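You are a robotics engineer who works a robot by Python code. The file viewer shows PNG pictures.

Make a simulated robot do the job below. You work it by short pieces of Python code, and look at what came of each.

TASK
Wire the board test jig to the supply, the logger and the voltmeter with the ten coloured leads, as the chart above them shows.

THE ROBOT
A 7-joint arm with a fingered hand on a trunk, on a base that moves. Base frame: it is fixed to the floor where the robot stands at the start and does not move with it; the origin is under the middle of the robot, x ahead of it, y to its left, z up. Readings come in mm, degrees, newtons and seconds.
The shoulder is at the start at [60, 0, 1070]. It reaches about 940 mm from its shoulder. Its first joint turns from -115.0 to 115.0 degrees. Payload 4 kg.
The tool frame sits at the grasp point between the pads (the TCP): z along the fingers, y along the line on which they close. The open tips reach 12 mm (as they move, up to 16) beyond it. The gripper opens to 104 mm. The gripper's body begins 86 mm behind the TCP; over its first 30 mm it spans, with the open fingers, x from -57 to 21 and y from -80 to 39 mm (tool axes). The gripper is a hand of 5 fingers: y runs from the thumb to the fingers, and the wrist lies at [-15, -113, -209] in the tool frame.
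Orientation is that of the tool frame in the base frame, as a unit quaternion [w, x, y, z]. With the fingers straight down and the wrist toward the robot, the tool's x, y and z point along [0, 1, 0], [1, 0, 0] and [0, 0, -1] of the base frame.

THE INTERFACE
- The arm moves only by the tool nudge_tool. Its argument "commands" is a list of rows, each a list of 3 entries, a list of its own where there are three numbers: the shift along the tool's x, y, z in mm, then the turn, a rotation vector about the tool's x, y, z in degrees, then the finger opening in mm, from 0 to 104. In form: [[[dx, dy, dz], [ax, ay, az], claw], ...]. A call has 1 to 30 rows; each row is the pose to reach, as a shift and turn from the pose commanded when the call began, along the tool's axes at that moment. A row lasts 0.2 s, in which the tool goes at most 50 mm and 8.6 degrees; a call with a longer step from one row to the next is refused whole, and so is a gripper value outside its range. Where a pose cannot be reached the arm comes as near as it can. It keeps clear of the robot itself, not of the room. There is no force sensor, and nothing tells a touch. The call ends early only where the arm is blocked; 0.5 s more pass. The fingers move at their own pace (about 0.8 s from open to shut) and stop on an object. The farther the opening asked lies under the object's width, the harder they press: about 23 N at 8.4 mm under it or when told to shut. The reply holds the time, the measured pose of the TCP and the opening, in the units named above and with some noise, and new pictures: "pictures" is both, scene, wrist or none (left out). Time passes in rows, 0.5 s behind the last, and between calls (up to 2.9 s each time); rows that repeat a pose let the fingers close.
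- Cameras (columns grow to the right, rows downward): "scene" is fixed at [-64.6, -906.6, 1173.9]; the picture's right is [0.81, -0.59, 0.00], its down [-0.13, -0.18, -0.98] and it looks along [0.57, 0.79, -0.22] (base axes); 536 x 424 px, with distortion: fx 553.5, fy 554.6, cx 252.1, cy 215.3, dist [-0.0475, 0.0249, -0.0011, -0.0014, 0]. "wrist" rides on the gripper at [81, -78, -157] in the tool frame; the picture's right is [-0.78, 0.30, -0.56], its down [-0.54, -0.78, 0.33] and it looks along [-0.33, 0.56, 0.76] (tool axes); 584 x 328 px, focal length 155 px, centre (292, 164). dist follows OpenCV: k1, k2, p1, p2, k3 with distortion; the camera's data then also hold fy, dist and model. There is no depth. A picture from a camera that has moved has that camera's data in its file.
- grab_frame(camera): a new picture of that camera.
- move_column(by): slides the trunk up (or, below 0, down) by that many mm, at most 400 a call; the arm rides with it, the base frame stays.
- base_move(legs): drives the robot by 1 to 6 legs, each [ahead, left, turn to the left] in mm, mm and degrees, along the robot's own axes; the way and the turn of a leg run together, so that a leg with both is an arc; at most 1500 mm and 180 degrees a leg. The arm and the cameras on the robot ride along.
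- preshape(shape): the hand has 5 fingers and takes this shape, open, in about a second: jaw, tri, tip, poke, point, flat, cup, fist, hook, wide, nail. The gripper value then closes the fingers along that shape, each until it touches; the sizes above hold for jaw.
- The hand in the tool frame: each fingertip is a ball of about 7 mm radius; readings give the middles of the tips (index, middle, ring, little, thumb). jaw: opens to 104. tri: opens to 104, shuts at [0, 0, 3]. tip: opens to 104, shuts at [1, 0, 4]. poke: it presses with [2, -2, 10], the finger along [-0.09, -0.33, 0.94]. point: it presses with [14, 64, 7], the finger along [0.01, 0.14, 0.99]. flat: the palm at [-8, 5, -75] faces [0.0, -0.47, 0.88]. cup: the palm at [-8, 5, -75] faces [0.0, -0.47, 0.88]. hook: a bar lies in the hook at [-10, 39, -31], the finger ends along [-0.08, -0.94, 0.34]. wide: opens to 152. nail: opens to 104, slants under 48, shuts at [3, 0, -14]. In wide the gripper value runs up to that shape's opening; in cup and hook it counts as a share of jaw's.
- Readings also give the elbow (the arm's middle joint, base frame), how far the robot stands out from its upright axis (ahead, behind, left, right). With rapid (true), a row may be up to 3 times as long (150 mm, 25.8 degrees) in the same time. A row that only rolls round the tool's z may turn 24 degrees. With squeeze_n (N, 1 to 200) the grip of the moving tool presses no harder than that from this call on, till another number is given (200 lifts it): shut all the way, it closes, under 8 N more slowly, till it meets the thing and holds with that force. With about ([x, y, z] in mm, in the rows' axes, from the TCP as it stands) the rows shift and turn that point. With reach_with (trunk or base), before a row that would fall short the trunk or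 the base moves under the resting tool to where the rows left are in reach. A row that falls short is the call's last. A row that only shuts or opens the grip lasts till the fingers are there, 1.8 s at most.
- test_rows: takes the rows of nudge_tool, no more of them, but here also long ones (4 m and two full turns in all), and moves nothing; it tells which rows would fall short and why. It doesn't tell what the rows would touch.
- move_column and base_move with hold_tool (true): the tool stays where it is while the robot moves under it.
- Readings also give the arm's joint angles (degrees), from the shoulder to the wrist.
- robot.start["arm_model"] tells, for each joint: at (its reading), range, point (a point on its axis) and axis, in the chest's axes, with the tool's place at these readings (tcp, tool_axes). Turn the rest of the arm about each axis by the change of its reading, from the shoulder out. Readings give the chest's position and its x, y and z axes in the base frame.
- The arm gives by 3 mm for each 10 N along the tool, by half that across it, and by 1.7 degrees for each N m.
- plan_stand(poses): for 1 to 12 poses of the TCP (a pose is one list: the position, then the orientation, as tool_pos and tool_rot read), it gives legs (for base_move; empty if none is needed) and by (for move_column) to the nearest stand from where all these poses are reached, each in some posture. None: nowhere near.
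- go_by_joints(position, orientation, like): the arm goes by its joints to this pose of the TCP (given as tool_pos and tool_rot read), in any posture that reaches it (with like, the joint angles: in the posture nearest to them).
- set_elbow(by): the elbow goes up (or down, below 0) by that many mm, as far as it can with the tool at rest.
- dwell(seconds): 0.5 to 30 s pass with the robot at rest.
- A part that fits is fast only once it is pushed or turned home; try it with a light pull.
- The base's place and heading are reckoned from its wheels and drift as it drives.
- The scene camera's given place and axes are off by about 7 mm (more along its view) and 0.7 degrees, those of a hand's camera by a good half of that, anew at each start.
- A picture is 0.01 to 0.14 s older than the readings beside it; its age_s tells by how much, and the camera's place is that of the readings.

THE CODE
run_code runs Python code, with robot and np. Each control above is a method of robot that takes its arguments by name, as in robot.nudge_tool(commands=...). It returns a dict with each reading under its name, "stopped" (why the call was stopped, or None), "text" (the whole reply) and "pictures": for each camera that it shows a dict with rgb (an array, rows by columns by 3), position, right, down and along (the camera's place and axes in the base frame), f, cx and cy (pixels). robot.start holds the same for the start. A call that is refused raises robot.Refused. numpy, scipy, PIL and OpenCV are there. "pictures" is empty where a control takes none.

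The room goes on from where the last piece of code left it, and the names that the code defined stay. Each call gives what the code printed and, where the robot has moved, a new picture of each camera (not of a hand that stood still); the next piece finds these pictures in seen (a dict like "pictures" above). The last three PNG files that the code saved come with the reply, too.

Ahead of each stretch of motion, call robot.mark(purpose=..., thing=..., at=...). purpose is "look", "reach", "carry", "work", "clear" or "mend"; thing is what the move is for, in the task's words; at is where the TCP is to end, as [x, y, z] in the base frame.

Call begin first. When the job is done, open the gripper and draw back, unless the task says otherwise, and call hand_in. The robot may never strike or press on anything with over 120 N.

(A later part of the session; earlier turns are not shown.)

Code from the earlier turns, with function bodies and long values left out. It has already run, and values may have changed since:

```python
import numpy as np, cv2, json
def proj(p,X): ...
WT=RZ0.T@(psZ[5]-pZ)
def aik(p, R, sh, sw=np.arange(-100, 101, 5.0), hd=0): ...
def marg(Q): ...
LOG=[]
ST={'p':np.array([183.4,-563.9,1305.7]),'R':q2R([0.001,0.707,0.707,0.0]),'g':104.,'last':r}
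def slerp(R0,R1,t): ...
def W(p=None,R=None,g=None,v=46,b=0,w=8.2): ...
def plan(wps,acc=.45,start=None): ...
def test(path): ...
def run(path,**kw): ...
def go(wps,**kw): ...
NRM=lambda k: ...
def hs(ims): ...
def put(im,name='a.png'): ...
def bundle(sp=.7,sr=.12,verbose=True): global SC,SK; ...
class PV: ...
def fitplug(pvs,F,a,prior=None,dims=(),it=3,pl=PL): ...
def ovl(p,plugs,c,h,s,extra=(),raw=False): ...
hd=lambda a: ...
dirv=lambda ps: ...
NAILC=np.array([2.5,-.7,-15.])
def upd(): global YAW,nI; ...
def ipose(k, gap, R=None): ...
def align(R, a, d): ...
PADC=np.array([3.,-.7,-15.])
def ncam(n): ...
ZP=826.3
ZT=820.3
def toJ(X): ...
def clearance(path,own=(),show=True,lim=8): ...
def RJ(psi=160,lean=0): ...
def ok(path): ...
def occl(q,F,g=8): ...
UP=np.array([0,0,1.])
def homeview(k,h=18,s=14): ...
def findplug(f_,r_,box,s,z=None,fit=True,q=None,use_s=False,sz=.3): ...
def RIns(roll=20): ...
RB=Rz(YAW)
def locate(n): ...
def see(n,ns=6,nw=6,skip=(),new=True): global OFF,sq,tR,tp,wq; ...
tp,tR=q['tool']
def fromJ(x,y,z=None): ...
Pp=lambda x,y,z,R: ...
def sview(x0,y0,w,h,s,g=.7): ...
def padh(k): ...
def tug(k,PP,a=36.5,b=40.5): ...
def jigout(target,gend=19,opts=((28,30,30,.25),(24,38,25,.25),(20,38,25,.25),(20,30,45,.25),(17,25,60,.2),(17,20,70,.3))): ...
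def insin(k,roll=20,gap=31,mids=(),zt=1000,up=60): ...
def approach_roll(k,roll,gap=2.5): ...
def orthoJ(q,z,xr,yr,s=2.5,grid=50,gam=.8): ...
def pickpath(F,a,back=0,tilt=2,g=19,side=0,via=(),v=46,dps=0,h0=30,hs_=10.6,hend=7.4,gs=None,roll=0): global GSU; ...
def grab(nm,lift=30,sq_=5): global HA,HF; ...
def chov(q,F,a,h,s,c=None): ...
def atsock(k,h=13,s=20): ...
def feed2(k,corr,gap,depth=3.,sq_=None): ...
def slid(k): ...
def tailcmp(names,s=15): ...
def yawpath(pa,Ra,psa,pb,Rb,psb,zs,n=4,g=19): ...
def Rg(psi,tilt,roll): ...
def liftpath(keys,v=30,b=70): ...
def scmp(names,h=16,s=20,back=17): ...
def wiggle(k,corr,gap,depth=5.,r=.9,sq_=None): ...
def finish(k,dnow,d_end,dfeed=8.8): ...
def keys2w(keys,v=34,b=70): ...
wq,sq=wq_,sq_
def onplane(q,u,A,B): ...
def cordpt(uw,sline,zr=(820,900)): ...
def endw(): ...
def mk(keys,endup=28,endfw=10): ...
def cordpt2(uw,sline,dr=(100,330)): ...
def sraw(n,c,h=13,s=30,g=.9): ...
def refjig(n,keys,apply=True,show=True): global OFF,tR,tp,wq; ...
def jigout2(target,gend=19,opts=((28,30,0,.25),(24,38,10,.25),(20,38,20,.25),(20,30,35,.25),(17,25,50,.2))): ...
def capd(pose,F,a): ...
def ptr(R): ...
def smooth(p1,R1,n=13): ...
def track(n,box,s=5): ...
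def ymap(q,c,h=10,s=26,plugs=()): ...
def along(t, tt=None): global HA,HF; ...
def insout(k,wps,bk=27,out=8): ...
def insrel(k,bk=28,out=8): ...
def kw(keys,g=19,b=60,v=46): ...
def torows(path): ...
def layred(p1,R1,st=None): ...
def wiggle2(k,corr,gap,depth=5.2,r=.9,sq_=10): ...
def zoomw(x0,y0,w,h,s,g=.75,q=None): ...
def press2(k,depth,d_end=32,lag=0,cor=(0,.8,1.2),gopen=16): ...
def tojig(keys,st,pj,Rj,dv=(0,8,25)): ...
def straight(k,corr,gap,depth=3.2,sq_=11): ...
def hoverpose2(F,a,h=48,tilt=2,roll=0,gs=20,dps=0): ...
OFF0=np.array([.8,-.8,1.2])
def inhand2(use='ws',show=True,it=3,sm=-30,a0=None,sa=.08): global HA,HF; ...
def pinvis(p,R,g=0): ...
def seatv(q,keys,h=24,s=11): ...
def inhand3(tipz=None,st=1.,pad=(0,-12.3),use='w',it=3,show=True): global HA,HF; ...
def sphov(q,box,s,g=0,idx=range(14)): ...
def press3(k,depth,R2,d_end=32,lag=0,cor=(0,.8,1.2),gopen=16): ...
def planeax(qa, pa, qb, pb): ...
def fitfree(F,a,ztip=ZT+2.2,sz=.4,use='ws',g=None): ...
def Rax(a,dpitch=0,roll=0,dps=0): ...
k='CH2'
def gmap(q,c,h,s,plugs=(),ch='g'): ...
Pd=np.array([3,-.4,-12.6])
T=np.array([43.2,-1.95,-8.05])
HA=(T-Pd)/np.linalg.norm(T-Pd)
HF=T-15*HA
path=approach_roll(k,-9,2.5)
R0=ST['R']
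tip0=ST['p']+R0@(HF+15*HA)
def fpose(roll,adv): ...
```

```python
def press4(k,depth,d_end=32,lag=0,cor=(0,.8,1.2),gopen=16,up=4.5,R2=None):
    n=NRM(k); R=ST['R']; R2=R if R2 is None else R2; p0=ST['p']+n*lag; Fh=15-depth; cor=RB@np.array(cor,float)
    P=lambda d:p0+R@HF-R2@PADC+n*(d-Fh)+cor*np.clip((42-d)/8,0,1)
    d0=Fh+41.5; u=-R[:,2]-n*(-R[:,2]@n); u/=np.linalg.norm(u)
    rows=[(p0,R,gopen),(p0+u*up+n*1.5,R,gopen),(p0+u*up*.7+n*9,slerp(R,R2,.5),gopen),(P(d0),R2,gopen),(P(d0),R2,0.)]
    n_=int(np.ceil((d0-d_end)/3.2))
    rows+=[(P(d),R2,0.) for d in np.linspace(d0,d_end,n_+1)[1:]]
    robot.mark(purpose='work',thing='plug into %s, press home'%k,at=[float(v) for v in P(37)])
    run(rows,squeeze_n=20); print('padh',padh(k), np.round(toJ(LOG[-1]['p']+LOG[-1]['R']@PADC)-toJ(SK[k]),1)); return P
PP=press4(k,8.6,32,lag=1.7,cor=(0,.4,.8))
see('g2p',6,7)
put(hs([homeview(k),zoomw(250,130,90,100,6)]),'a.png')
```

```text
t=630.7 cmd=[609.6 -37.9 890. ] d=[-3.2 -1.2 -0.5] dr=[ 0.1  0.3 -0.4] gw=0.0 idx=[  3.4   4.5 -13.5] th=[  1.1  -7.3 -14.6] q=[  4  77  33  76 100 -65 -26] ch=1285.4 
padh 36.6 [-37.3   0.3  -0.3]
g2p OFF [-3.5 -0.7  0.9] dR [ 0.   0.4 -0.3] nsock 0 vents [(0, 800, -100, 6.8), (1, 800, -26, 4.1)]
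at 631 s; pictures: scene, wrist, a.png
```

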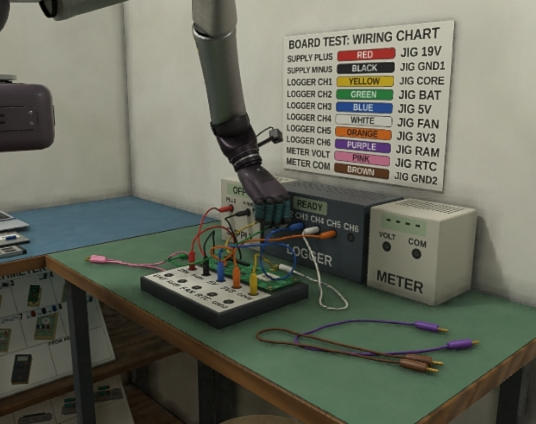

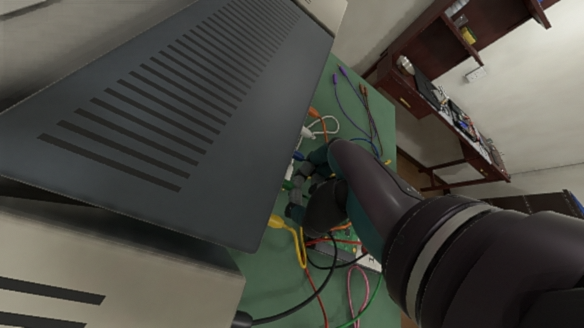

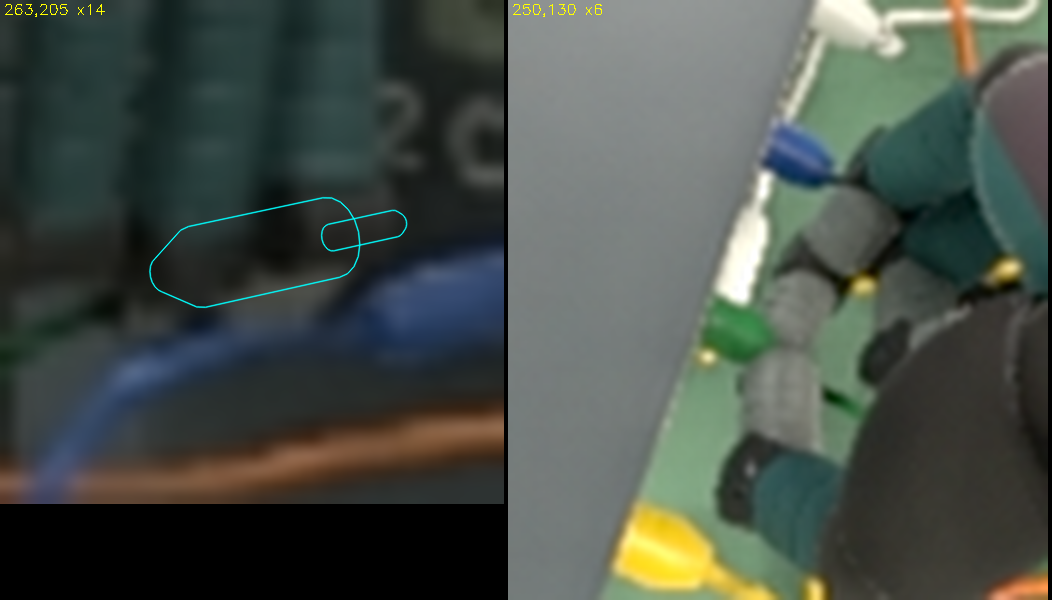

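```python
put(seatv(wq,['CH2','CH3','CH1'],18,12),'b.png')
tug(k,PP,38,42)
p0=ST['p']; R=ST['R']
p1=p0+NRM(k)*12+UP*30
robot.mark(purpose='clear',thing='green plug in CH2',at=[float(v) for v in p1])
run(plan([W(p0+NRM(k)*3+UP*2,R,12,v=6,b=1),W(p1,R,17,v=20)]),squeeze_n=200)
see('g2r',6,7)
put(hs([homeview(k),seatv(wq,['CH2'],18,12)]),'a.png')
put(orthoJ(wq,ZP,(-140,230),(60,450),2.4),'c.png')
```

```text
t=632.6 cmd=[599.7 -39.3 889.2] d=[ 2.1 -0.1  0.8] dr=[ 0.1  0.2 -0.4] gw=0.0 idx=[  3.4   4.5 -13.5] th=[  3.5  -8.1 -14.5] q=[  4  76  33  77 100 -65 -25] ch=1286.0 
pads after pull 41.3
t=633.8 cmd=[587.7 -40.5 919.2] d=[ 0.7 -0.7 -0. ] dr=[ 0.1  0.2 -0.4] gw=17.4 idx=[  2.8  16.3 -14.6] th=[  2.7 -17.2 -14.4] q=[  5  72  34  82 101 -66 -24] ch=1286.0 
g2r OFF [1.3 0.2 0.7] dR [ 0.1  0.2 -0.2] nsock 0 vents [(0, 800, -107, 6.3), (1, 800, -27, 3.6)]
at 634 s; pictures: scene, wrist, b.png, a.png, c.png
```

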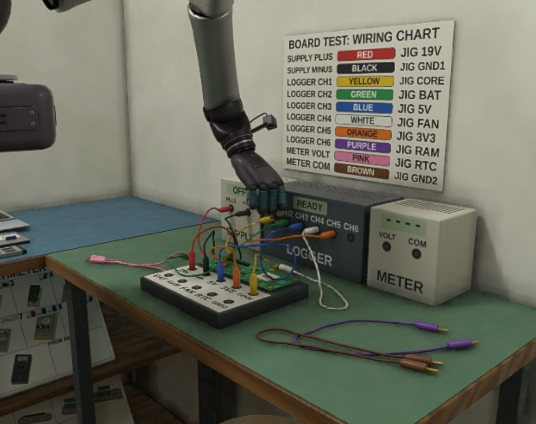

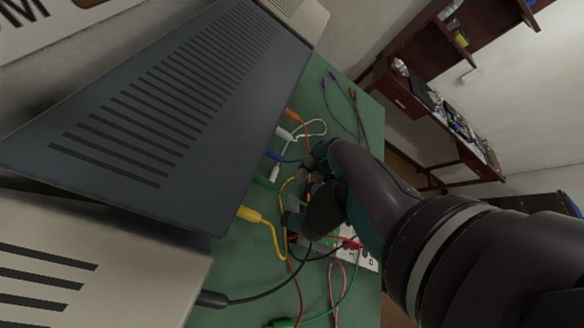

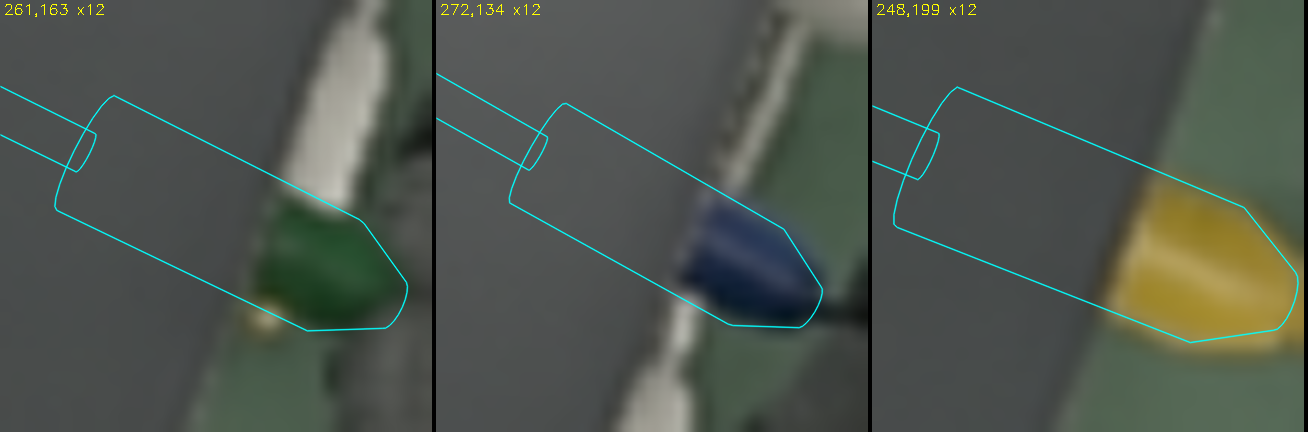

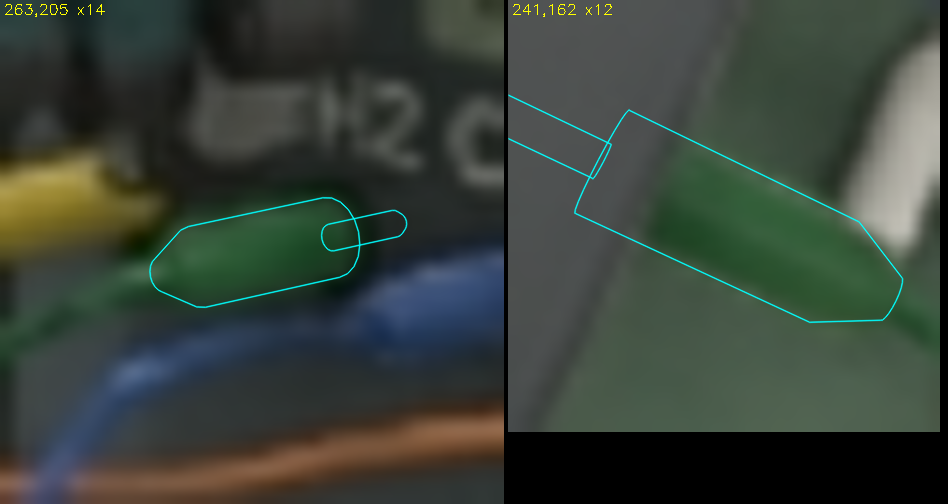

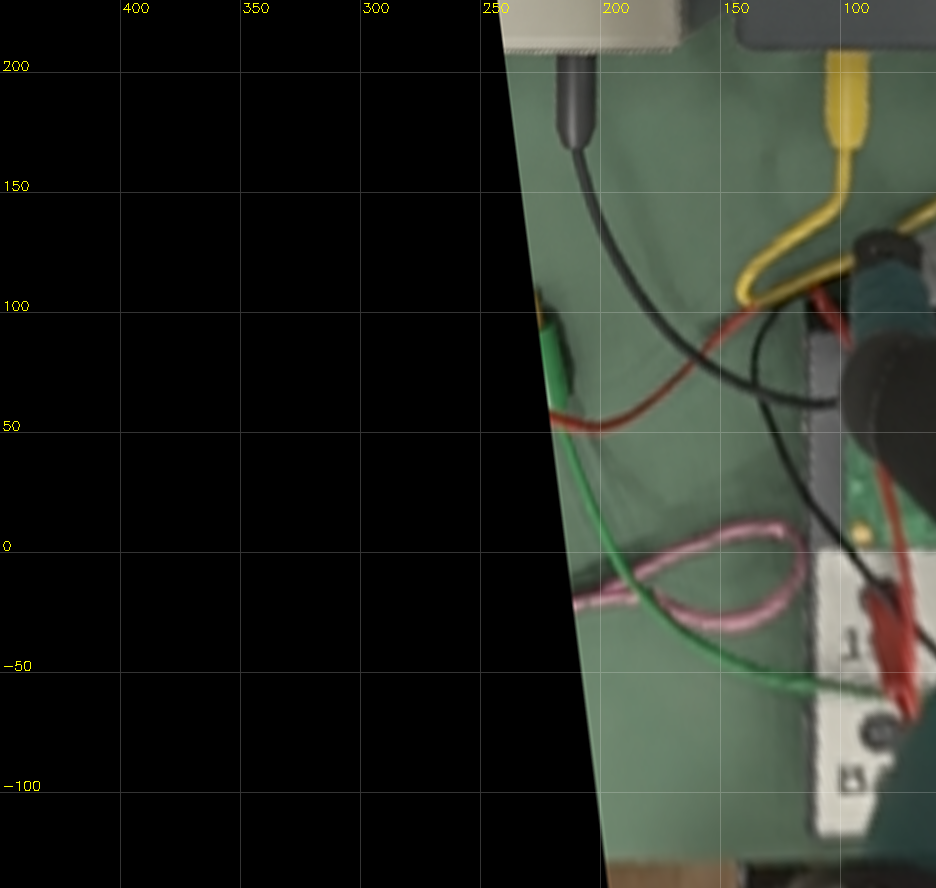

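```python
from scipy import ndimage as ndi
def colsc(I,c):
    R_,G_,B_=I[...,0],I[...,1],I[...,2]; m=I.sum(-1)+30
    return {'red':(R_-G_)/m*5-np.maximum(G_-B_,0)/m*6,'green':(G_-R_)/m*6-.55,'pink':(R_-G_)/m*6*(B_>G_*.9),'purple':(B_-G_)/m*8*(R_>G_*.95),'white':(I.min(-1)/120)-.7}[c]
def vox(views,c,xr,yr,zr,st=2.,th=.2):
    g=np.stack(np.meshgrid(np.arange(*xr,st),np.arange(*yr,st),np.arange(*zr,st),indexing='ij'),-1).reshape(-1,3); P=SK['5V']+g@RB.T; sc=np.full(len(g),9.)
    for q in views:
        uv=proj(q,P)-.5; S_=colsc(q['rgbf'].astype(float),c); sc=np.minimum(sc,ndi.map_coordinates(S_,[uv[:,1],uv[:,0]],order=1,cval=-1))
    return g[sc>th],sc[sc>th]
def voxplot(sets,xr,yr,s=3):
    im=np.full((int((xr[1]-xr[0])*s),int((yr[1]-yr[0])*s),3),40,np.uint8)
    for x in range(int(np.ceil(xr[0]/50)*50),xr[1],50): r_=int((xr[1]-x)*s); cv2.line(im,(0,r_),(im.shape[1],r_),(90,90,90),1); cv2.putText(im,str(x),(2,r_-2),0,.45,(255,255,0),1)
    for y in range(int(np.ceil(yr[0]/50)*50),yr[1],50): c_=int((yr[1]-y)*s); cv2.line(im,(c_,0),(c_,im.shape[0]),(90,90,90),1); cv2.putText(im,str(y),(c_+2,12),0,.45,(255,255,0),1)
    for (g,sc),col in sets:
        done=[]
        for p in g: cv2.circle(im,(int((yr[1]-p[1])*s),int((xr[1]-p[0])*s)),2,col,-1)
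        for i in np.argsort(-sc):
            if all(np.linalg.norm(g[i]-d)>22 for d in done): done.append(g[i]); cv2.putText(im,str(int(g[i,2]+25.7)),(int((yr[1]-g[i,1])*s)+5,int((xr[1]-g[i,0])*s)),0,.5,(255,255,255),1)
    return im
xr,yr=(-80,230),(30,300)
vr=vox([sq,ncam('g2l'),ncam('g2m')],'red',xr,yr,(-25,100),th=.08); vg=vox([sq,wq],'green',xr,yr,(-25,100),th=.1)
put(hs([voxplot([(vr,(255,60,60)),(vg,(60,255,60))],xr,yr),sview(140,195,110,90,8)]),'a.png')
put(zoomw(240,230,150,98,8),'b.png')
```

```text
at 634 s; pictures: a.png, b.png
```

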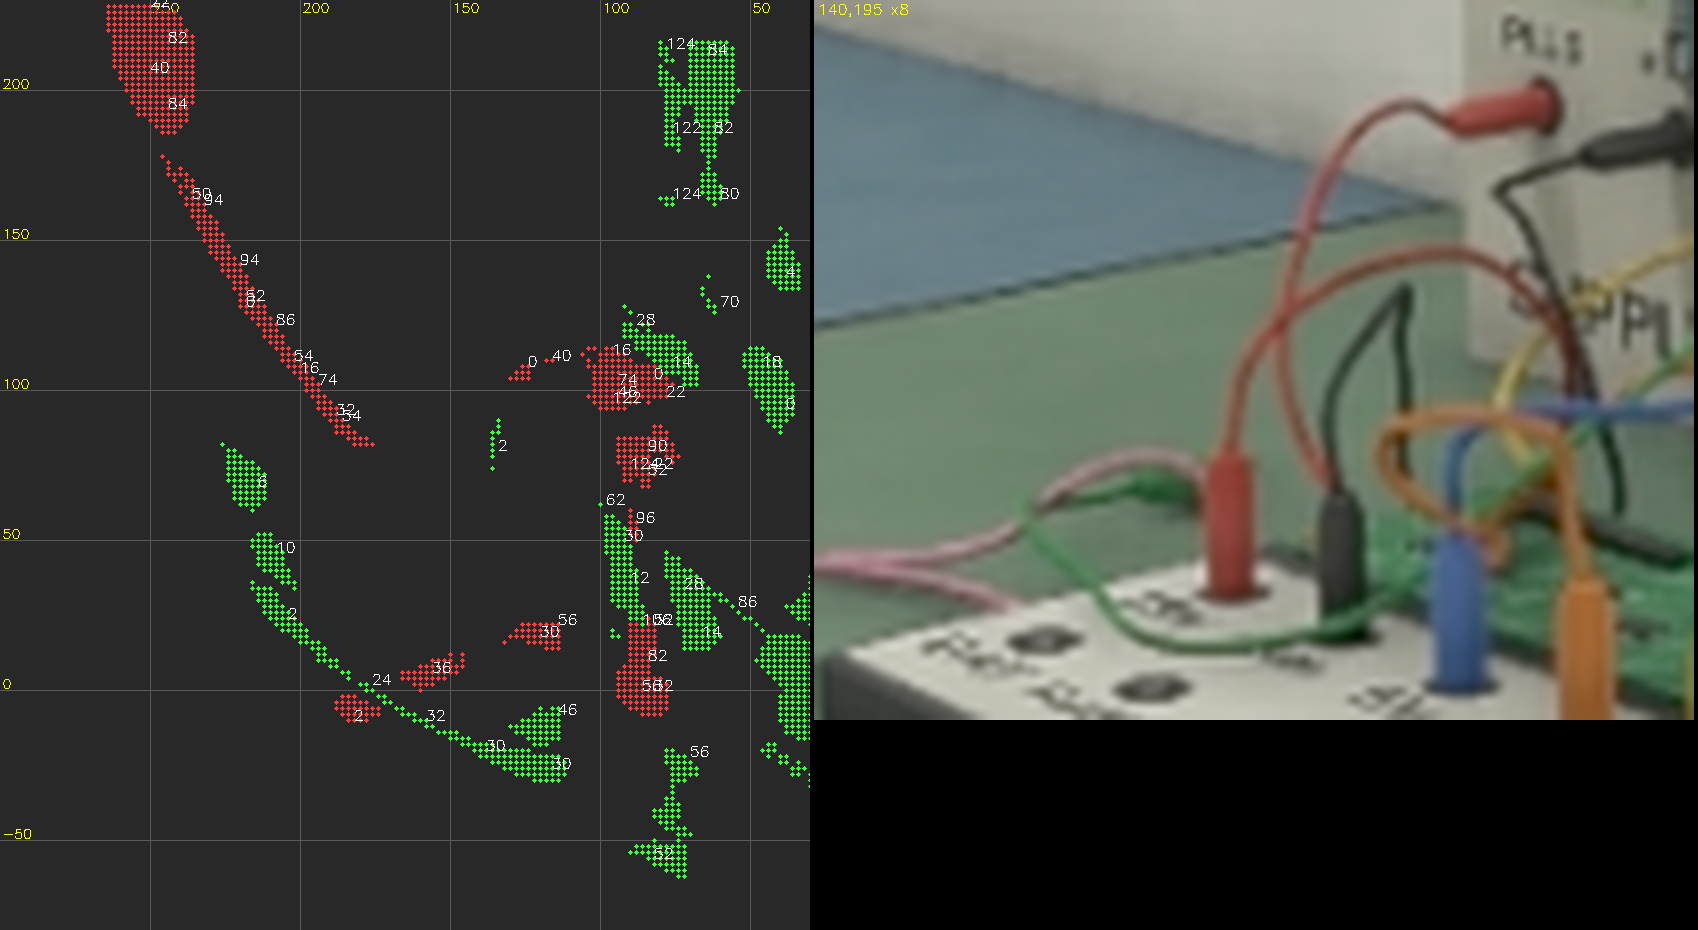

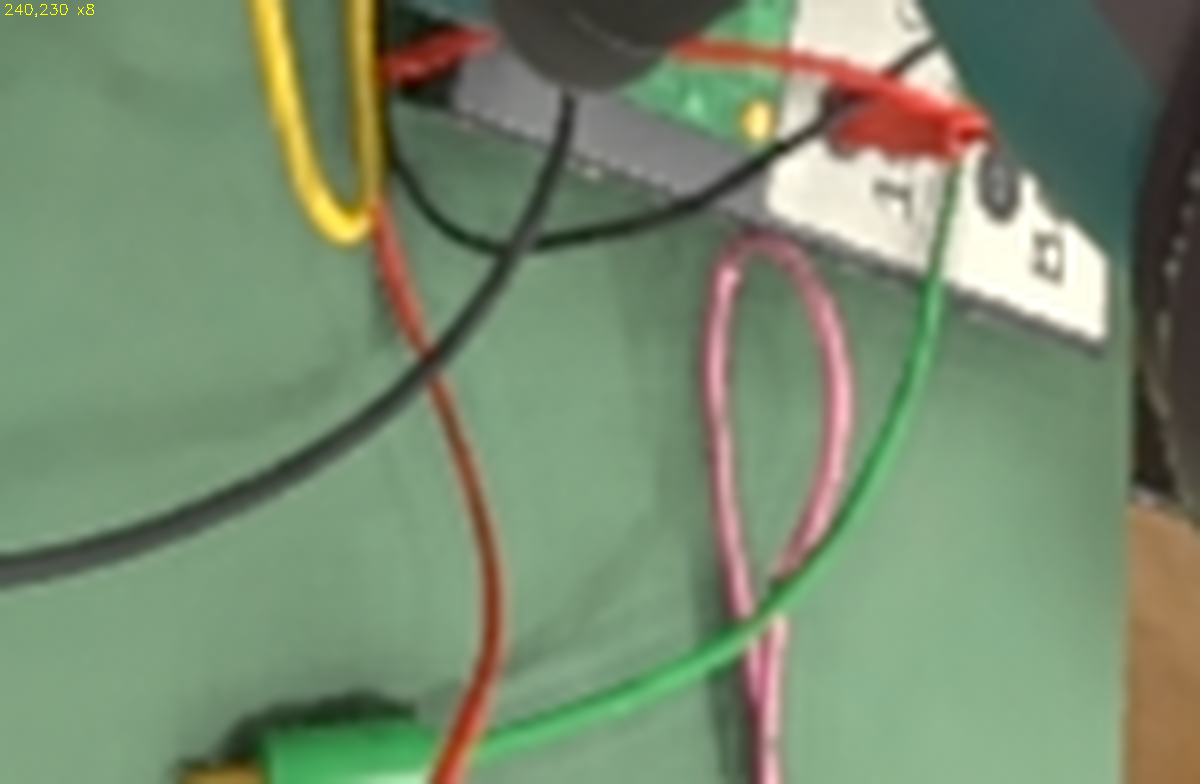

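```python
F1=fromJ(93,222,ZP); a1=dirv(YAW+11); OFF=OFF0.copy()
hp,hR=hoverpose2(F1-10*a1,a1,h=46,tilt=8,roll=-2,gs=21)
w=kw([((150,85,972),(8,7,-4)),((58,205,962),(15,8,-2))],19,b=60,v=40)+[W(hp,hR,19,v=22)]
path=plan(w); ok(path); clearance(path,lim=12)
robot.mark(purpose='reach',thing='green plug (second)',at=[float(v) for v in hp-UP*38+10*a1])
run(path)
see('g1h',6,7)
put(hs([ovl(wq,[(F1,a1)],F1-8*a1,40,8),sview(160,215,60,60,10)]))
```

```text
11 rows; near: {}
t=637.0 cmd=[467.5 100.4 849.5] d=[ 0.9 -1.1  1.1] dr=[ 0.3  0.3 -0.2] gw=19.2 idx=[  3.2  16.7 -14.2] th=[  2.7 -17.2 -14.4] q=[-15  79  33  90  92 -67  -3] ch=1284.4 
g1h OFF [ 0.7 -0.6  2.2] dR [ 0.2  0.4 -0. ] nsock 1 vents []
at 637 s; pictures: scene, wrist, a.png
```

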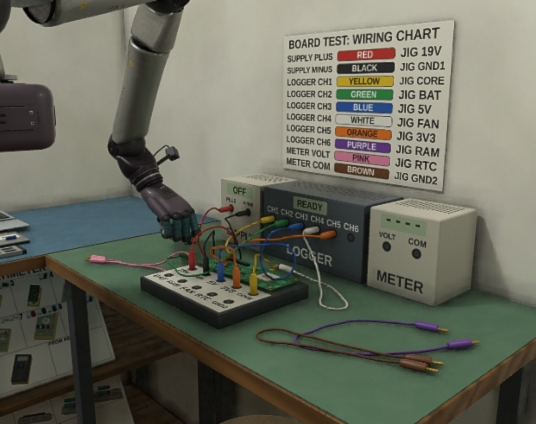

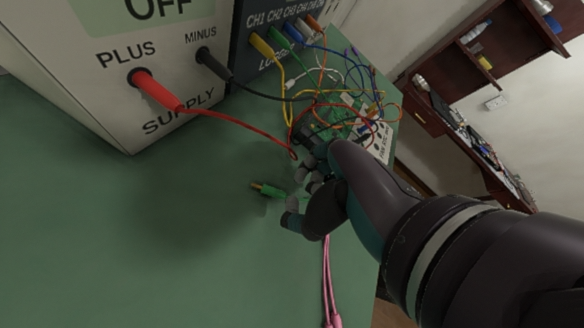

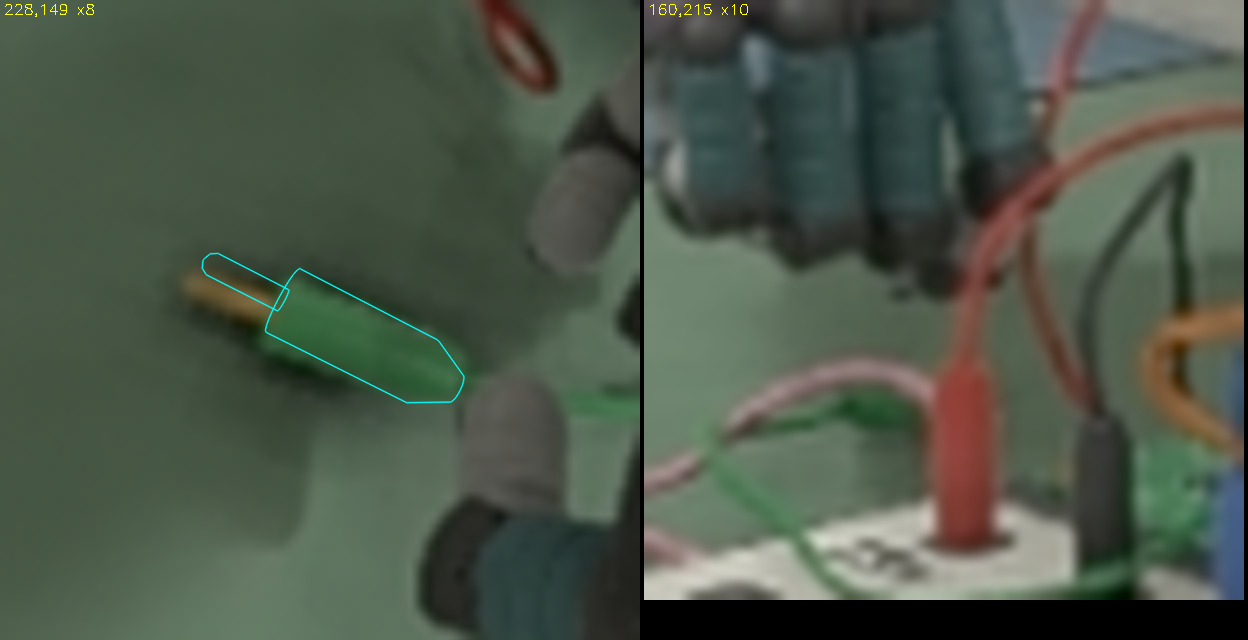

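```python
F1,a1=findplug((268,308),(470,375),(228,149),8)
pv=[PV(wq,F1,a1,occl(wq,F1,19)),PV(sq,F1,a1,(),smin=-34,smax=-14)]
o=fitplug(pv,F1,a1,lambda F_,a_:np.array([(F_[2]-ZP)/.3]),it=3); print(toJ(o[0]),hd(o[1]),o[1][2],o[3],o[4])
put(hs([ovl(wq,[(F1,a1),o[:2]],F1-8*a1,24,12),ovl(sq,[(F1,a1),o[:2]],F1-15*a1,14,20)]))
HFs,HAs=HF.copy(),HA.copy(); HF=np.array([24,-1,-9.7]); HA=np.array([.99,0,.13])
for kk,psis in (('BAT',(160,175)),('RAM',(180,195)),('FAN',(195,)),('RTC',(195,)),('GND2',(195,))):
    for psi in psis:
        R=align(RJ(psi),HA,-NRM(kk)); P_=[(ipose(kk,g_,R)-OFF0,R,0.) for g_ in (70,36,-9)]
        Rm=Rg(100,-30,0); t=test([(Pp(-30,120,1000,Rm),Rm,0.)]+P_)
        print(kk,psi,t[:400].replace('\n',' | '))
```

```text
F [498.23 111.31 826.32] hd 23.5 az -0.002 [4.2]
[ 92.99 224.66 -19.79] 19.003485022932427 -0.21988072948959106 [0.37 0.34 0.3  0.43 0.72] [4.1, 9.5]
BAT 160 would fall short: row 2, 3, 4 (row 2: the arm would meet the robot's body; short by 33.0 mm and 59.0 degrees; the last pose is in reach with the trunk moved by -50.0 mm; with reach_with the robot looks for a place from which the rows are in reach) | fingertips at the last pose, as now bent (base frame): [[373.0, -23.0, 875.0], [336.0, -32.0, 890.0], [330.0, -33.0, 908.0], [325.0, -32.0, 920.0], [361
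BAT 175 would fall short: row 2, 3, 4 (row 2: the arm would meet the robot's body; short by 33.0 mm and 72.0 degrees; another posture of the arm reaches the last pose; with reach_with the robot looks for a place from which the rows are in reach) | fingertips at the last pose, as now bent (base frame): [[369.0, -22.0, 875.0], [335.0, -40.0, 890.0], [330.0, -43.0, 908.0], [324.0, -43.0, 920.0], [364.0, -56.0,
RAM 180 would fall short: row 2, 3, 4 (row 2: the arm would meet the robot's body; short by 59.0 mm and 76.0 degrees; another posture of the arm reaches the last pose; with reach_with the robot looks for a place from which the rows are in reach) | fingertips at the last pose, as now bent (base frame): [[371.0, -65.0, 875.0], [339.0, -86.0, 890.0], [334.0, -89.0, 908.0], [329.0, -90.0, 920.0], [370.0, -99.0,
RAM 195 would fall short: row 2, 3, 4 (row 2: the arm would meet the robot's body; short by 59.0 mm and 90.0 degrees; another posture of the arm reaches the last pose; with reach_with the robot looks for a place from which the rows are in reach) | fingertips at the last pose, as now bent (base frame): [[367.0, -66.0, 875.0], [341.0, -95.0, 890.0], [337.0, -99.0, 908.0], [332.0, -101.0, 920.0], [374.0, -99.0
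FAN 195 would fall short: row 2, 3, 4 (row 2: the arm would meet the robot's body; short by 90.0 mm and 90.0 degrees; another posture of the arm reaches the last pose; with reach_with the robot looks for a place from which the rows are in reach) | fingertips at the last pose, as now bent (base frame): [[371.0, -109.0, 875.0], [345.0, -138.0, 890.0], [341.0, -142.0, 908.0], [336.0, -144.0, 920.0], [378.0, -1
RTC 195 would fall short: row 2, 3, 4 (row 2: the arm would meet the robot's body; short by 123.0 mm and 89.0 degrees; another posture of the arm reaches the last pose; with reach_with the robot looks for a place from which the rows are in reach) | fingertips at the last pose, as now bent (base frame): [[375.0, -152.0, 875.0], [349.0, -180.0, 890.0], [345.0, -184.0, 908.0], [340.0, -187.0, 920.0], [383.0, -
GND2 195 would fall short: row 2, 3, 4 (row 2: the arm would meet the robot's body; short by 155.0 mm and 89.0 degrees; another posture of the arm reaches the last pose; with reach_with the robot looks for a place from which the rows are in reach) | fingertips at the last pose, as now bent (base frame): [[379.0, -195.0, 875.0], [353.0, -223.0, 890.0], [350.0, -227.0, 908.0], [345.0, -230.0, 920.0], [387.0, -
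at 637 s; pictures: scene, wrist, a.png
```

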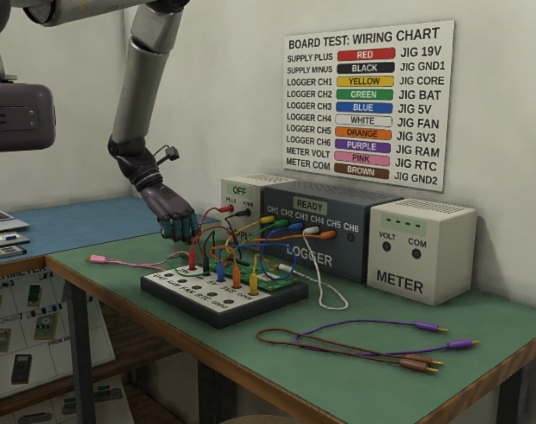

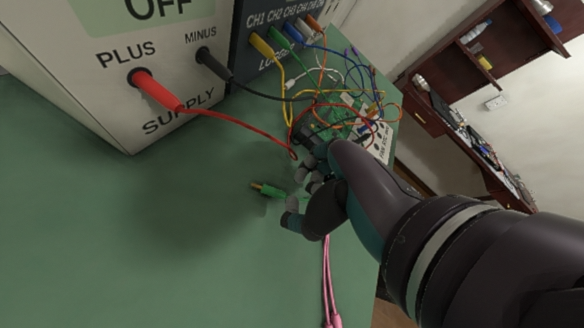

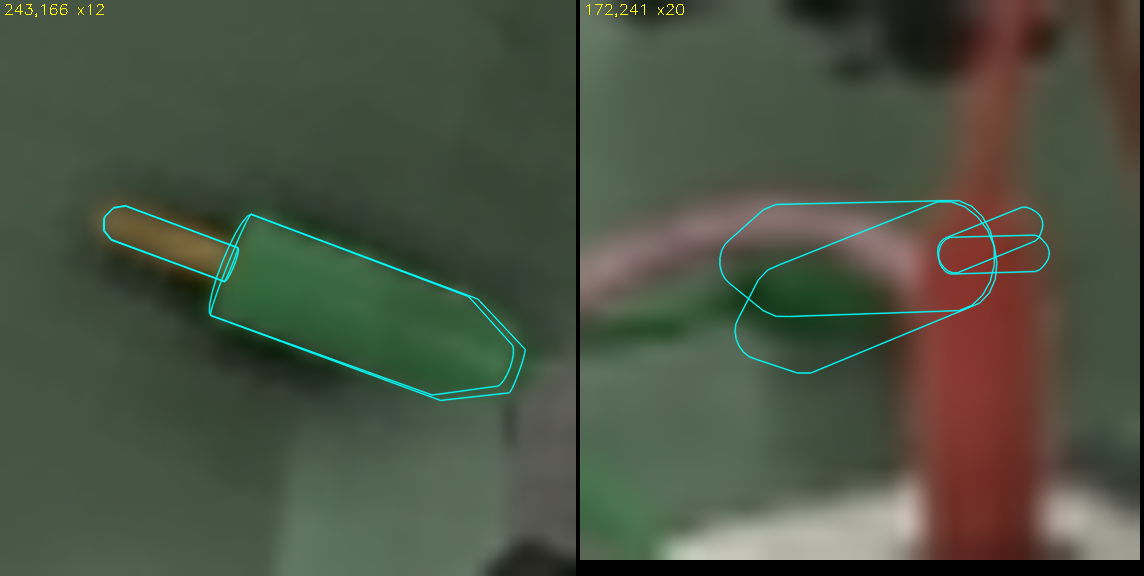

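```python
import types
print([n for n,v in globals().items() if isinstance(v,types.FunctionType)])
for i,L in enumerate(LOG):
    j=toJ(L['cp'])
    if abs(L['cR'][2,0])>.8 and (i==0 or np.linalg.norm(L['cp']-LOG[i-1]['cp'])>40): print(i,j.round(),'zhd',round(hd(L['cR'][:,2])),L['q'].round(),L['chest'].round())
print(robot.start['arm_model']); print({k_:v for k_,v in ST['last'].items() if k_ not in ('pictures','text')})
```

```text
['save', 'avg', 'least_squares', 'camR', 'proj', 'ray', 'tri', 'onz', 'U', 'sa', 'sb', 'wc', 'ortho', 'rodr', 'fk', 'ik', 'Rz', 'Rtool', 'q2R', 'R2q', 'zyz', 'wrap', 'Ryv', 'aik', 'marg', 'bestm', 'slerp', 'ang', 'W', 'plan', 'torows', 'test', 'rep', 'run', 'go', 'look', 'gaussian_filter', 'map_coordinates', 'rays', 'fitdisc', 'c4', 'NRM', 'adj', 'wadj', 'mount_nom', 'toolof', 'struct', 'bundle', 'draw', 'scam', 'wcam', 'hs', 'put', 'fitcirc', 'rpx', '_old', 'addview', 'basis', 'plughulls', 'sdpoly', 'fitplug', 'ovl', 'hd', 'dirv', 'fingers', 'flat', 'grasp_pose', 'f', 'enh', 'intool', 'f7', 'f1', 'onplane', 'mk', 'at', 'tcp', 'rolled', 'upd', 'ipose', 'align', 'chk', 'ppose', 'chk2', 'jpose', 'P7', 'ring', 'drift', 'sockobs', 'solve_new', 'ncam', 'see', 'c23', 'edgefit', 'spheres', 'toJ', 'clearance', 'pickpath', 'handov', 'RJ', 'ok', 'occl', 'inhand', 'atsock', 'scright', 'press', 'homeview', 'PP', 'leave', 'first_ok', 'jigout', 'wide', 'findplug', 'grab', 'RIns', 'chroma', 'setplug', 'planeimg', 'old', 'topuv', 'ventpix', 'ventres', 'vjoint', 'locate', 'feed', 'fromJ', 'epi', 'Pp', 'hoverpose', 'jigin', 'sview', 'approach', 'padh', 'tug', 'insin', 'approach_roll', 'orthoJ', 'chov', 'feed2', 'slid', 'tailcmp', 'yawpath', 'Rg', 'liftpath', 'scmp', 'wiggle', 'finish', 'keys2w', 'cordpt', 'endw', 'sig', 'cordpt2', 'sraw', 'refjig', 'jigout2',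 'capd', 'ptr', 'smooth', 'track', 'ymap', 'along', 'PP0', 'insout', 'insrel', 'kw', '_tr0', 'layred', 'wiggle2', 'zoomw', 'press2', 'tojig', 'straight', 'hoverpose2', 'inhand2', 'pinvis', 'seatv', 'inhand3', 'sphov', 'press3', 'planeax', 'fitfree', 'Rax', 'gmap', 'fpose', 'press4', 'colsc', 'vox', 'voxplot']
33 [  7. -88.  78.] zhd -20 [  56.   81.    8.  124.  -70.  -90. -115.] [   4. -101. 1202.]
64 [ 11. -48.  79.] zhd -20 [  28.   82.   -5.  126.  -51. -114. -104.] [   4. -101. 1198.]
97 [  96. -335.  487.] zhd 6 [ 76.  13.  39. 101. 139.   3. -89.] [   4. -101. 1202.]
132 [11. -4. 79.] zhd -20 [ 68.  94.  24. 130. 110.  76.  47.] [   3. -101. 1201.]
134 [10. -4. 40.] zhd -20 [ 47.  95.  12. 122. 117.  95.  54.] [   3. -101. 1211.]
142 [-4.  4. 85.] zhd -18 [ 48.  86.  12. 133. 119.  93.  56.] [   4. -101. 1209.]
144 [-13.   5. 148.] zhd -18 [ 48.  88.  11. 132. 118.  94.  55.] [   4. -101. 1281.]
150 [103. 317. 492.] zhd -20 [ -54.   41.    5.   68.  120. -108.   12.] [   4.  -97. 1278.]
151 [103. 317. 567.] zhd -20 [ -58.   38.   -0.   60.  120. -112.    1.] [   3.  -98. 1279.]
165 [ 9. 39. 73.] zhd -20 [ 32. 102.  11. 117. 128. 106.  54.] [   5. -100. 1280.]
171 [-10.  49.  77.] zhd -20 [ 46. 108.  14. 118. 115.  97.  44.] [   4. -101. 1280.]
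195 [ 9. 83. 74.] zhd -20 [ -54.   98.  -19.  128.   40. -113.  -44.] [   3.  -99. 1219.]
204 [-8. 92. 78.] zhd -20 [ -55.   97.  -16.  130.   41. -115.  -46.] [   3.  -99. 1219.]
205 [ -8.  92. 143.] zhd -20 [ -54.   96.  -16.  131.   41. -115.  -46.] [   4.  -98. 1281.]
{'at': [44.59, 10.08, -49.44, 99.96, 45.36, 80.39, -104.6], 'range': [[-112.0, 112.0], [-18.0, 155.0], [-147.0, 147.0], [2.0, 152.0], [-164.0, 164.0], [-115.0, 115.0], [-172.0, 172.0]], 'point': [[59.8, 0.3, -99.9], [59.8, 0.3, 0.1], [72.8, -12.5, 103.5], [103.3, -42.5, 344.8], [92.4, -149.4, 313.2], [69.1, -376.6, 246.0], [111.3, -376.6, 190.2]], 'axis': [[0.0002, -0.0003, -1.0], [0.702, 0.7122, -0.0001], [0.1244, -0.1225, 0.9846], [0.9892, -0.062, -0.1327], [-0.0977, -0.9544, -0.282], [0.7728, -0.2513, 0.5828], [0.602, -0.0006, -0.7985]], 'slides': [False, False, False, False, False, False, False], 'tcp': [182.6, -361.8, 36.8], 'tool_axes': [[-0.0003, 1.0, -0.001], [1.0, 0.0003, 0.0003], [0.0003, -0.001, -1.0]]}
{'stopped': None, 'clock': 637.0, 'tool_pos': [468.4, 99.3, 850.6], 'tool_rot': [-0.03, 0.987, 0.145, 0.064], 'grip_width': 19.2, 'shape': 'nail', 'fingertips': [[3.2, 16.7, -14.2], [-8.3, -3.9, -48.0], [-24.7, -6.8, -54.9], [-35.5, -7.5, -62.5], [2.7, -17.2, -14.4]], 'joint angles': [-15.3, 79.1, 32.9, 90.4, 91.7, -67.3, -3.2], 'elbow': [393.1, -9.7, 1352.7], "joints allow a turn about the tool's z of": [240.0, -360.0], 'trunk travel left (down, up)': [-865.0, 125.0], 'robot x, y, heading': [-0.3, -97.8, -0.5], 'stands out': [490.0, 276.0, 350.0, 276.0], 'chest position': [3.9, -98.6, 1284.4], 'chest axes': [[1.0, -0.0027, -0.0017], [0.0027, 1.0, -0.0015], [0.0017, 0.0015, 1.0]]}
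at 637 s; pictures: none, as the robot has not moved
```

```python
for i in list(range(160,173))+list(range(190,207)):
    L=LOG[i]; print(i,toJ(L['cp']+L['cR']@PADC).round(),ptr(L['cR']),round(hd(L['cR'][:,2])),L['q'].round().astype(int),L['chest'][2])
```

```text
160 [172. 197.  84.] (6, 2, 24) -80 [-37  86   1  48 130 -90 -36] 1280.4
161 [-82. 192.  18.] (-177, 2, 0) -177 [ 29  81  36 116 141  -3 109] 1281.5
162 [-80. 194. -22.] (-174, 2, -3) -117 [ 23  85  33 110 140  -3 109] 1281.6
163 [-80. 194. -22.] (-174, 2, -3) -117 [ 23  85  33 110 140  -3 109] 1281.5
164 [-80. 194.   8.] (-174, 2, -3) -117 [ 23  80  34 114 142  -4 111] 1281.5
165 [-5. 45. 70.] (134, -88, 26) -20 [ 32 102  11 117 128 106  54] 1279.6
166 [-2. 45. 37.] (94, -89, 66) -20 [ 40 108  13 110 120  99  51] 1278.2
167 [-3. 45. 30.] (94, -89, 66) -20 [ 40 109  13 109 120  99  52] 1278.3
168 [-3. 45. 26.] (94, -89, 66) -20 [ 40 110  13 108 120  99  52] 1278.3
169 [-1. 44. 30.] (94, -89, 66) -20 [ 40 109  14 109 120  99  52] 1279.3
170 [-1. 44. 40.] (94, -89, 66) -20 [ 40 108  14 110 120  99  51] 1278.7
171 [-24.  55.  74.] (94, -89, 66) -20 [ 46 108  14 118 115  97  44] 1279.8
172 [170. 344.  21.] (6, 2, 0) 6 [-34  98  44  28 105 -91 -34] 1277.1
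190 [174. 259.  90.] (6, 2, 24) -81 [ -35   84   22   41  114 -105  -37] 1220.2
191 [-39. 407.  18.] (129, 2, 0) 129 [-25  65  32 112  35 -38 -45] 1219.1
192 [-32. 408. -21.] (127, 2, -3) -176 [-27  70  29 106  36 -37 -45] 1219.2
193 [-32. 408. -21.] (127, 2, -3) -176 [-27  70  29 106  37 -36 -45] 1219.1
194 [-32. 408.   9.] (127, 2, -3) -176 [-26  66  30 109  41 -35 -48] 1219.7
195 [-4. 89. 71.] (133, -87, 27) -20 [ -54   98  -19  128   40 -113  -44] 1219.4
196 [-2. 88. 40.] (88, -88, 72) -20 [ -56  104  -19  121   46 -112  -42] 1219.6
197 [-3. 88. 32.] (88, -88, 72) -20 [ -55  104  -18  120   45 -113  -44] 1220.6
198 [-3. 88. 65.] (88, -88, 72) -20 [ -62  103  -22  125   49 -109  -37] 1221.1
199 [-3. 88. 39.] (162, -87, -2) -20 [ -62  105  -21  123   47 -106  -40] 1221.1
200 [-3. 88. 33.] (162, -87, -2) -20 [ -58  104  -20  122   44 -108  -42] 1220.3
201 [-3. 88. 28.] (162, -87, -2) -20 [ -57  104  -19  122   43 -109  -44] 1218.2
202 [ 2. 87. 31.] (162, -87, -2) -20 [ -58  103  -21  122   44 -107  -42] 1217.3
203 [ 2. 87. 41.] (162, -87, -2) -20 [ -62  104  -22  124   46 -105  -39] 1217.2
204 [-22.  98.  76.] (162, -87, -2) -20 [ -55   97  -16  130   41 -115  -46] 1219.2
205 [-22.  98. 141.] (162, -87, -2) -20 [ -54   96  -16  131   41 -115  -46] 1281.4
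206 [ 146. -199.   17.] (10, 8, -3) 31 [-18  88 -47  82  59  15  42] 1283.9
at 637 s; pictures: none, as the robot has not moved
```

```python
F1=fromJ(93.3,224.6,ZP); a1=dirv(21.5)*np.cos(np.radians(6))-UP*np.sin(np.radians(6))
Rh=Rg(21.5,3,-2); ph=F1-21*a1-Rh@np.array([3,0,-13.0])-OFF
print('pad height',(ph+OFF+Rh@NAILC)[2]-ZT); clearance([(ph,Rh,19.)])
HF=np.array([24,-1,-9.7]); HA=np.array([.988,0,.156])
sh=LOG[-1]['chest']+[59.8,.3,.1]
for psi in (120,130,140,150,160):
    R=align(RJ(psi),HA,-NRM('BAT')); 
    for g_ in (36,-9):
        p=ipose('BAT',g_,R); Q,E,sw=aik(p,R,sh,np.arange(-150,151,10.)); m=marg(Q); 
        i=[j for j in np.argsort(-m) if Q[j,5]<0 and Q[j,0]<0][:1]
        print(psi,g_,[(Q[j].round().astype(int).tolist(),round(m[j]),E[j].round().tolist()) for j in i],(p+R@WT).round())
    st=dict(p=ph+UP*28,R=Rh,g=0.); pj=ipose('BAT',36,R)-OFF0
    path=tojig([((50,215,915),(30,-5,-2)),((-15,185,975),(psi-60,-50,0))],st,pj,R,dv=(-2,14,28))
    full=[(ph,Rh,19.),(ph+UP*28,Rh,0.)]+path+[(ipose('BAT',-12,R)-OFF0,R,0.)]
    print(test(full)[:260]); clearance(full[2:])
```

```text
pad height 10.18936831145595
1 rows; near: {'bench': (-0.2, 0, (1, -35, -13))}
120 36 [([-73, 92, -11, 115, 87, -72, -57], 37, [166.0, 236.0, 1274.0])] [175.  68. 967.]
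120 -9 [([-72, 99, -10, 108, 88, -72, -58], 40, [169.0, 231.0, 1232.0])] [175.  68. 922.]
every row is in reach
fingertips at the last pose, as now bent (base frame): [[384.0, -31.0, 872.0], [350.0, -13.0, 888.0], [345.0, -11.0, 906.0], [342.0, -7.0, 918.0], [354.0, -47.0, 872.0]]
21 rows; near: {}
130 36 [([-71, 95, -9, 119, 76, -80, -50], 33, [176.0, 232.0, 1255.0])] [159.  33. 967.]
130 -9 [([-71, 102, -8, 111, 77, -80, -51], 35, [177.0, 225.0, 1214.0])] [159.  33. 922.]
every row is in reach
fingertips at the last pose, as now bent (base frame): [[382.0, -28.0, 872.0], [345.0, -17.0, 888.0], [340.0, -16.0, 906.0], [336.0, -12.0, 918.0], [355.0, -49.0, 872.0]]
22 rows; near: {}
140 36 [([-74, 100, -11, 122, 69, -85, -42], 30, [160.0, 233.0, 1224.0])] [149.  -5. 967.]
140 -9 [([-73, 106, -10, 114, 71, -85, -44], 30, [160.0, 224.0, 1187.0])] [149.  -5. 922.]
every row is in reach
fingertips at the last pose, as now bent (base frame): [[379.0, -26.0, 872.0], [342.0, -22.0, 888.0], [336.0, -21.0, 906.0], [332.0, -19.0, 918.0], [357.0, -51.0, 872.0]]
23 rows; near: {}
150 36 [([-78, 106, -14, 123, 65, -89, -33], 26, [131.0, 231.0, 1185.0])] [146. -43. 967.]
150 -9 [([-78, 112, -13, 115, 66, -88, -36], 27, [131.0, 219.0, 1154.0])] [146. -43. 922.]
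would fall short: row 21 (row 21: the arm would meet the robot's body; short by 9.0 mm and 6.0 degrees; the last pose is in reach with the trunk moved by -50.0 mm; with reach_with the robot looks for a place from which the rows are in reach)
fingertips at the 
23 rows; near: {}
160 36 [([-84, 114, -17, 124, 62, -93, -25], 22, [99.0, 219.0, 1140.0])] [150. -81. 967.]
160 -9 [([-83, 119, -15, 116, 64, -92, -29], 23, [100.0, 206.0, 1116.0])] [150. -81. 922.]
would fall short: row 19, 20, 21, 22, 23, 24, 25, 26 (row 19: the arm would meet the robot's body; short by 12.0 mm and 9.0 degrees; another posture of the arm reaches the last pose; with reach_with the robot looks for a place from which the rows are in reach)
24 rows; near: {}
at 637 s; pictures: scene, wrist
```

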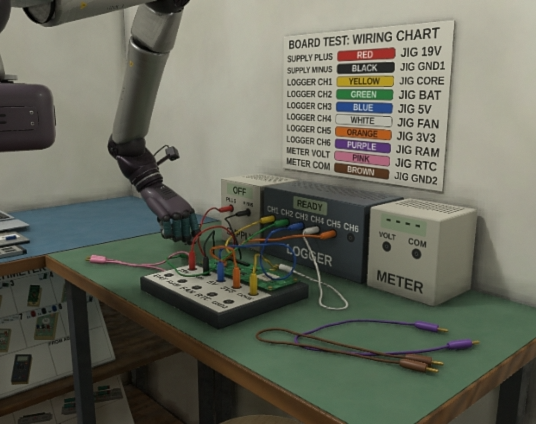

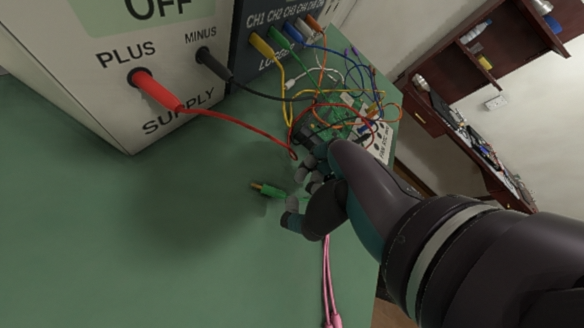

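```python
ph=ph-UP*.7
robot.mark(purpose='reach',thing='green plug (second)',at=[float(v) for v in ph])
path=plan([W(ph+UP*9-dirv(21.5)*4,Rh,19,v=14,b=3),W(ph,Rh,19,v=5)]); run(path)
GSU=21
p=ST['p']; R=ST['R']; run([(p,R,0.),(p,R,0.)],squeeze_n=5)
go([W(p+UP*26-dirv(21.5)*8,None,0,v=9)]); see('g1g',4,7)
HF=np.array([24,-1,-9.7]); HA=np.array([.988,0,.156])
F,a=inhand3(None,3.,pad=(-.5,-13.5))
put(sview(140,195,110,90,8),'b.png')
```

```text
t=638.4 cmd=[476.1 103.8 812.5] d=[1.2 0.5 1.2] dr=[-0.   0.2 -0.1] gw=19.2 idx=[  3.2  16.7 -14.2] th=[  2.7 -17.2 -14.4] q=[-16  85  32  83  92 -66 -13] ch=1284.4 
t=640.1 cmd=[476.1 103.8 812.5] d=[1.3 0.5 1.2] dr=[-0.   0.2 -0.1] gw=7.7 idx=[  3.   10.7 -13.9] th=[  3.8 -12.8 -15.2] q=[-16  85  32  83  92 -66 -13] ch=1284.4 
t=641.5 cmd=[468.7 100.9 838.5] d=[ 1.1 -0.4  2.1] dr=[-0.   0.2 -0.1] gw=7.7 idx=[  3.   10.7 -13.9] th=[  2.7 -13.3 -16. ] q=[-15  81  33  87  93 -67 -12] ch=1284.4 
g1g OFF [ 1.  -0.4  2.3] dR [-0.1  0.3  0.1] nsock 0 vents []
HF [ 23.85  -1.46 -10.16] HA [ 0.98 -0.07  0.17] tip [38.59 -2.47 -7.56] at pads [  3.    -0.05 -13.84] sd [0.37 0.84 1.42 0.78 1.45] [6.4]
at 642 s; pictures: scene, wrist, a.png, b.png
```

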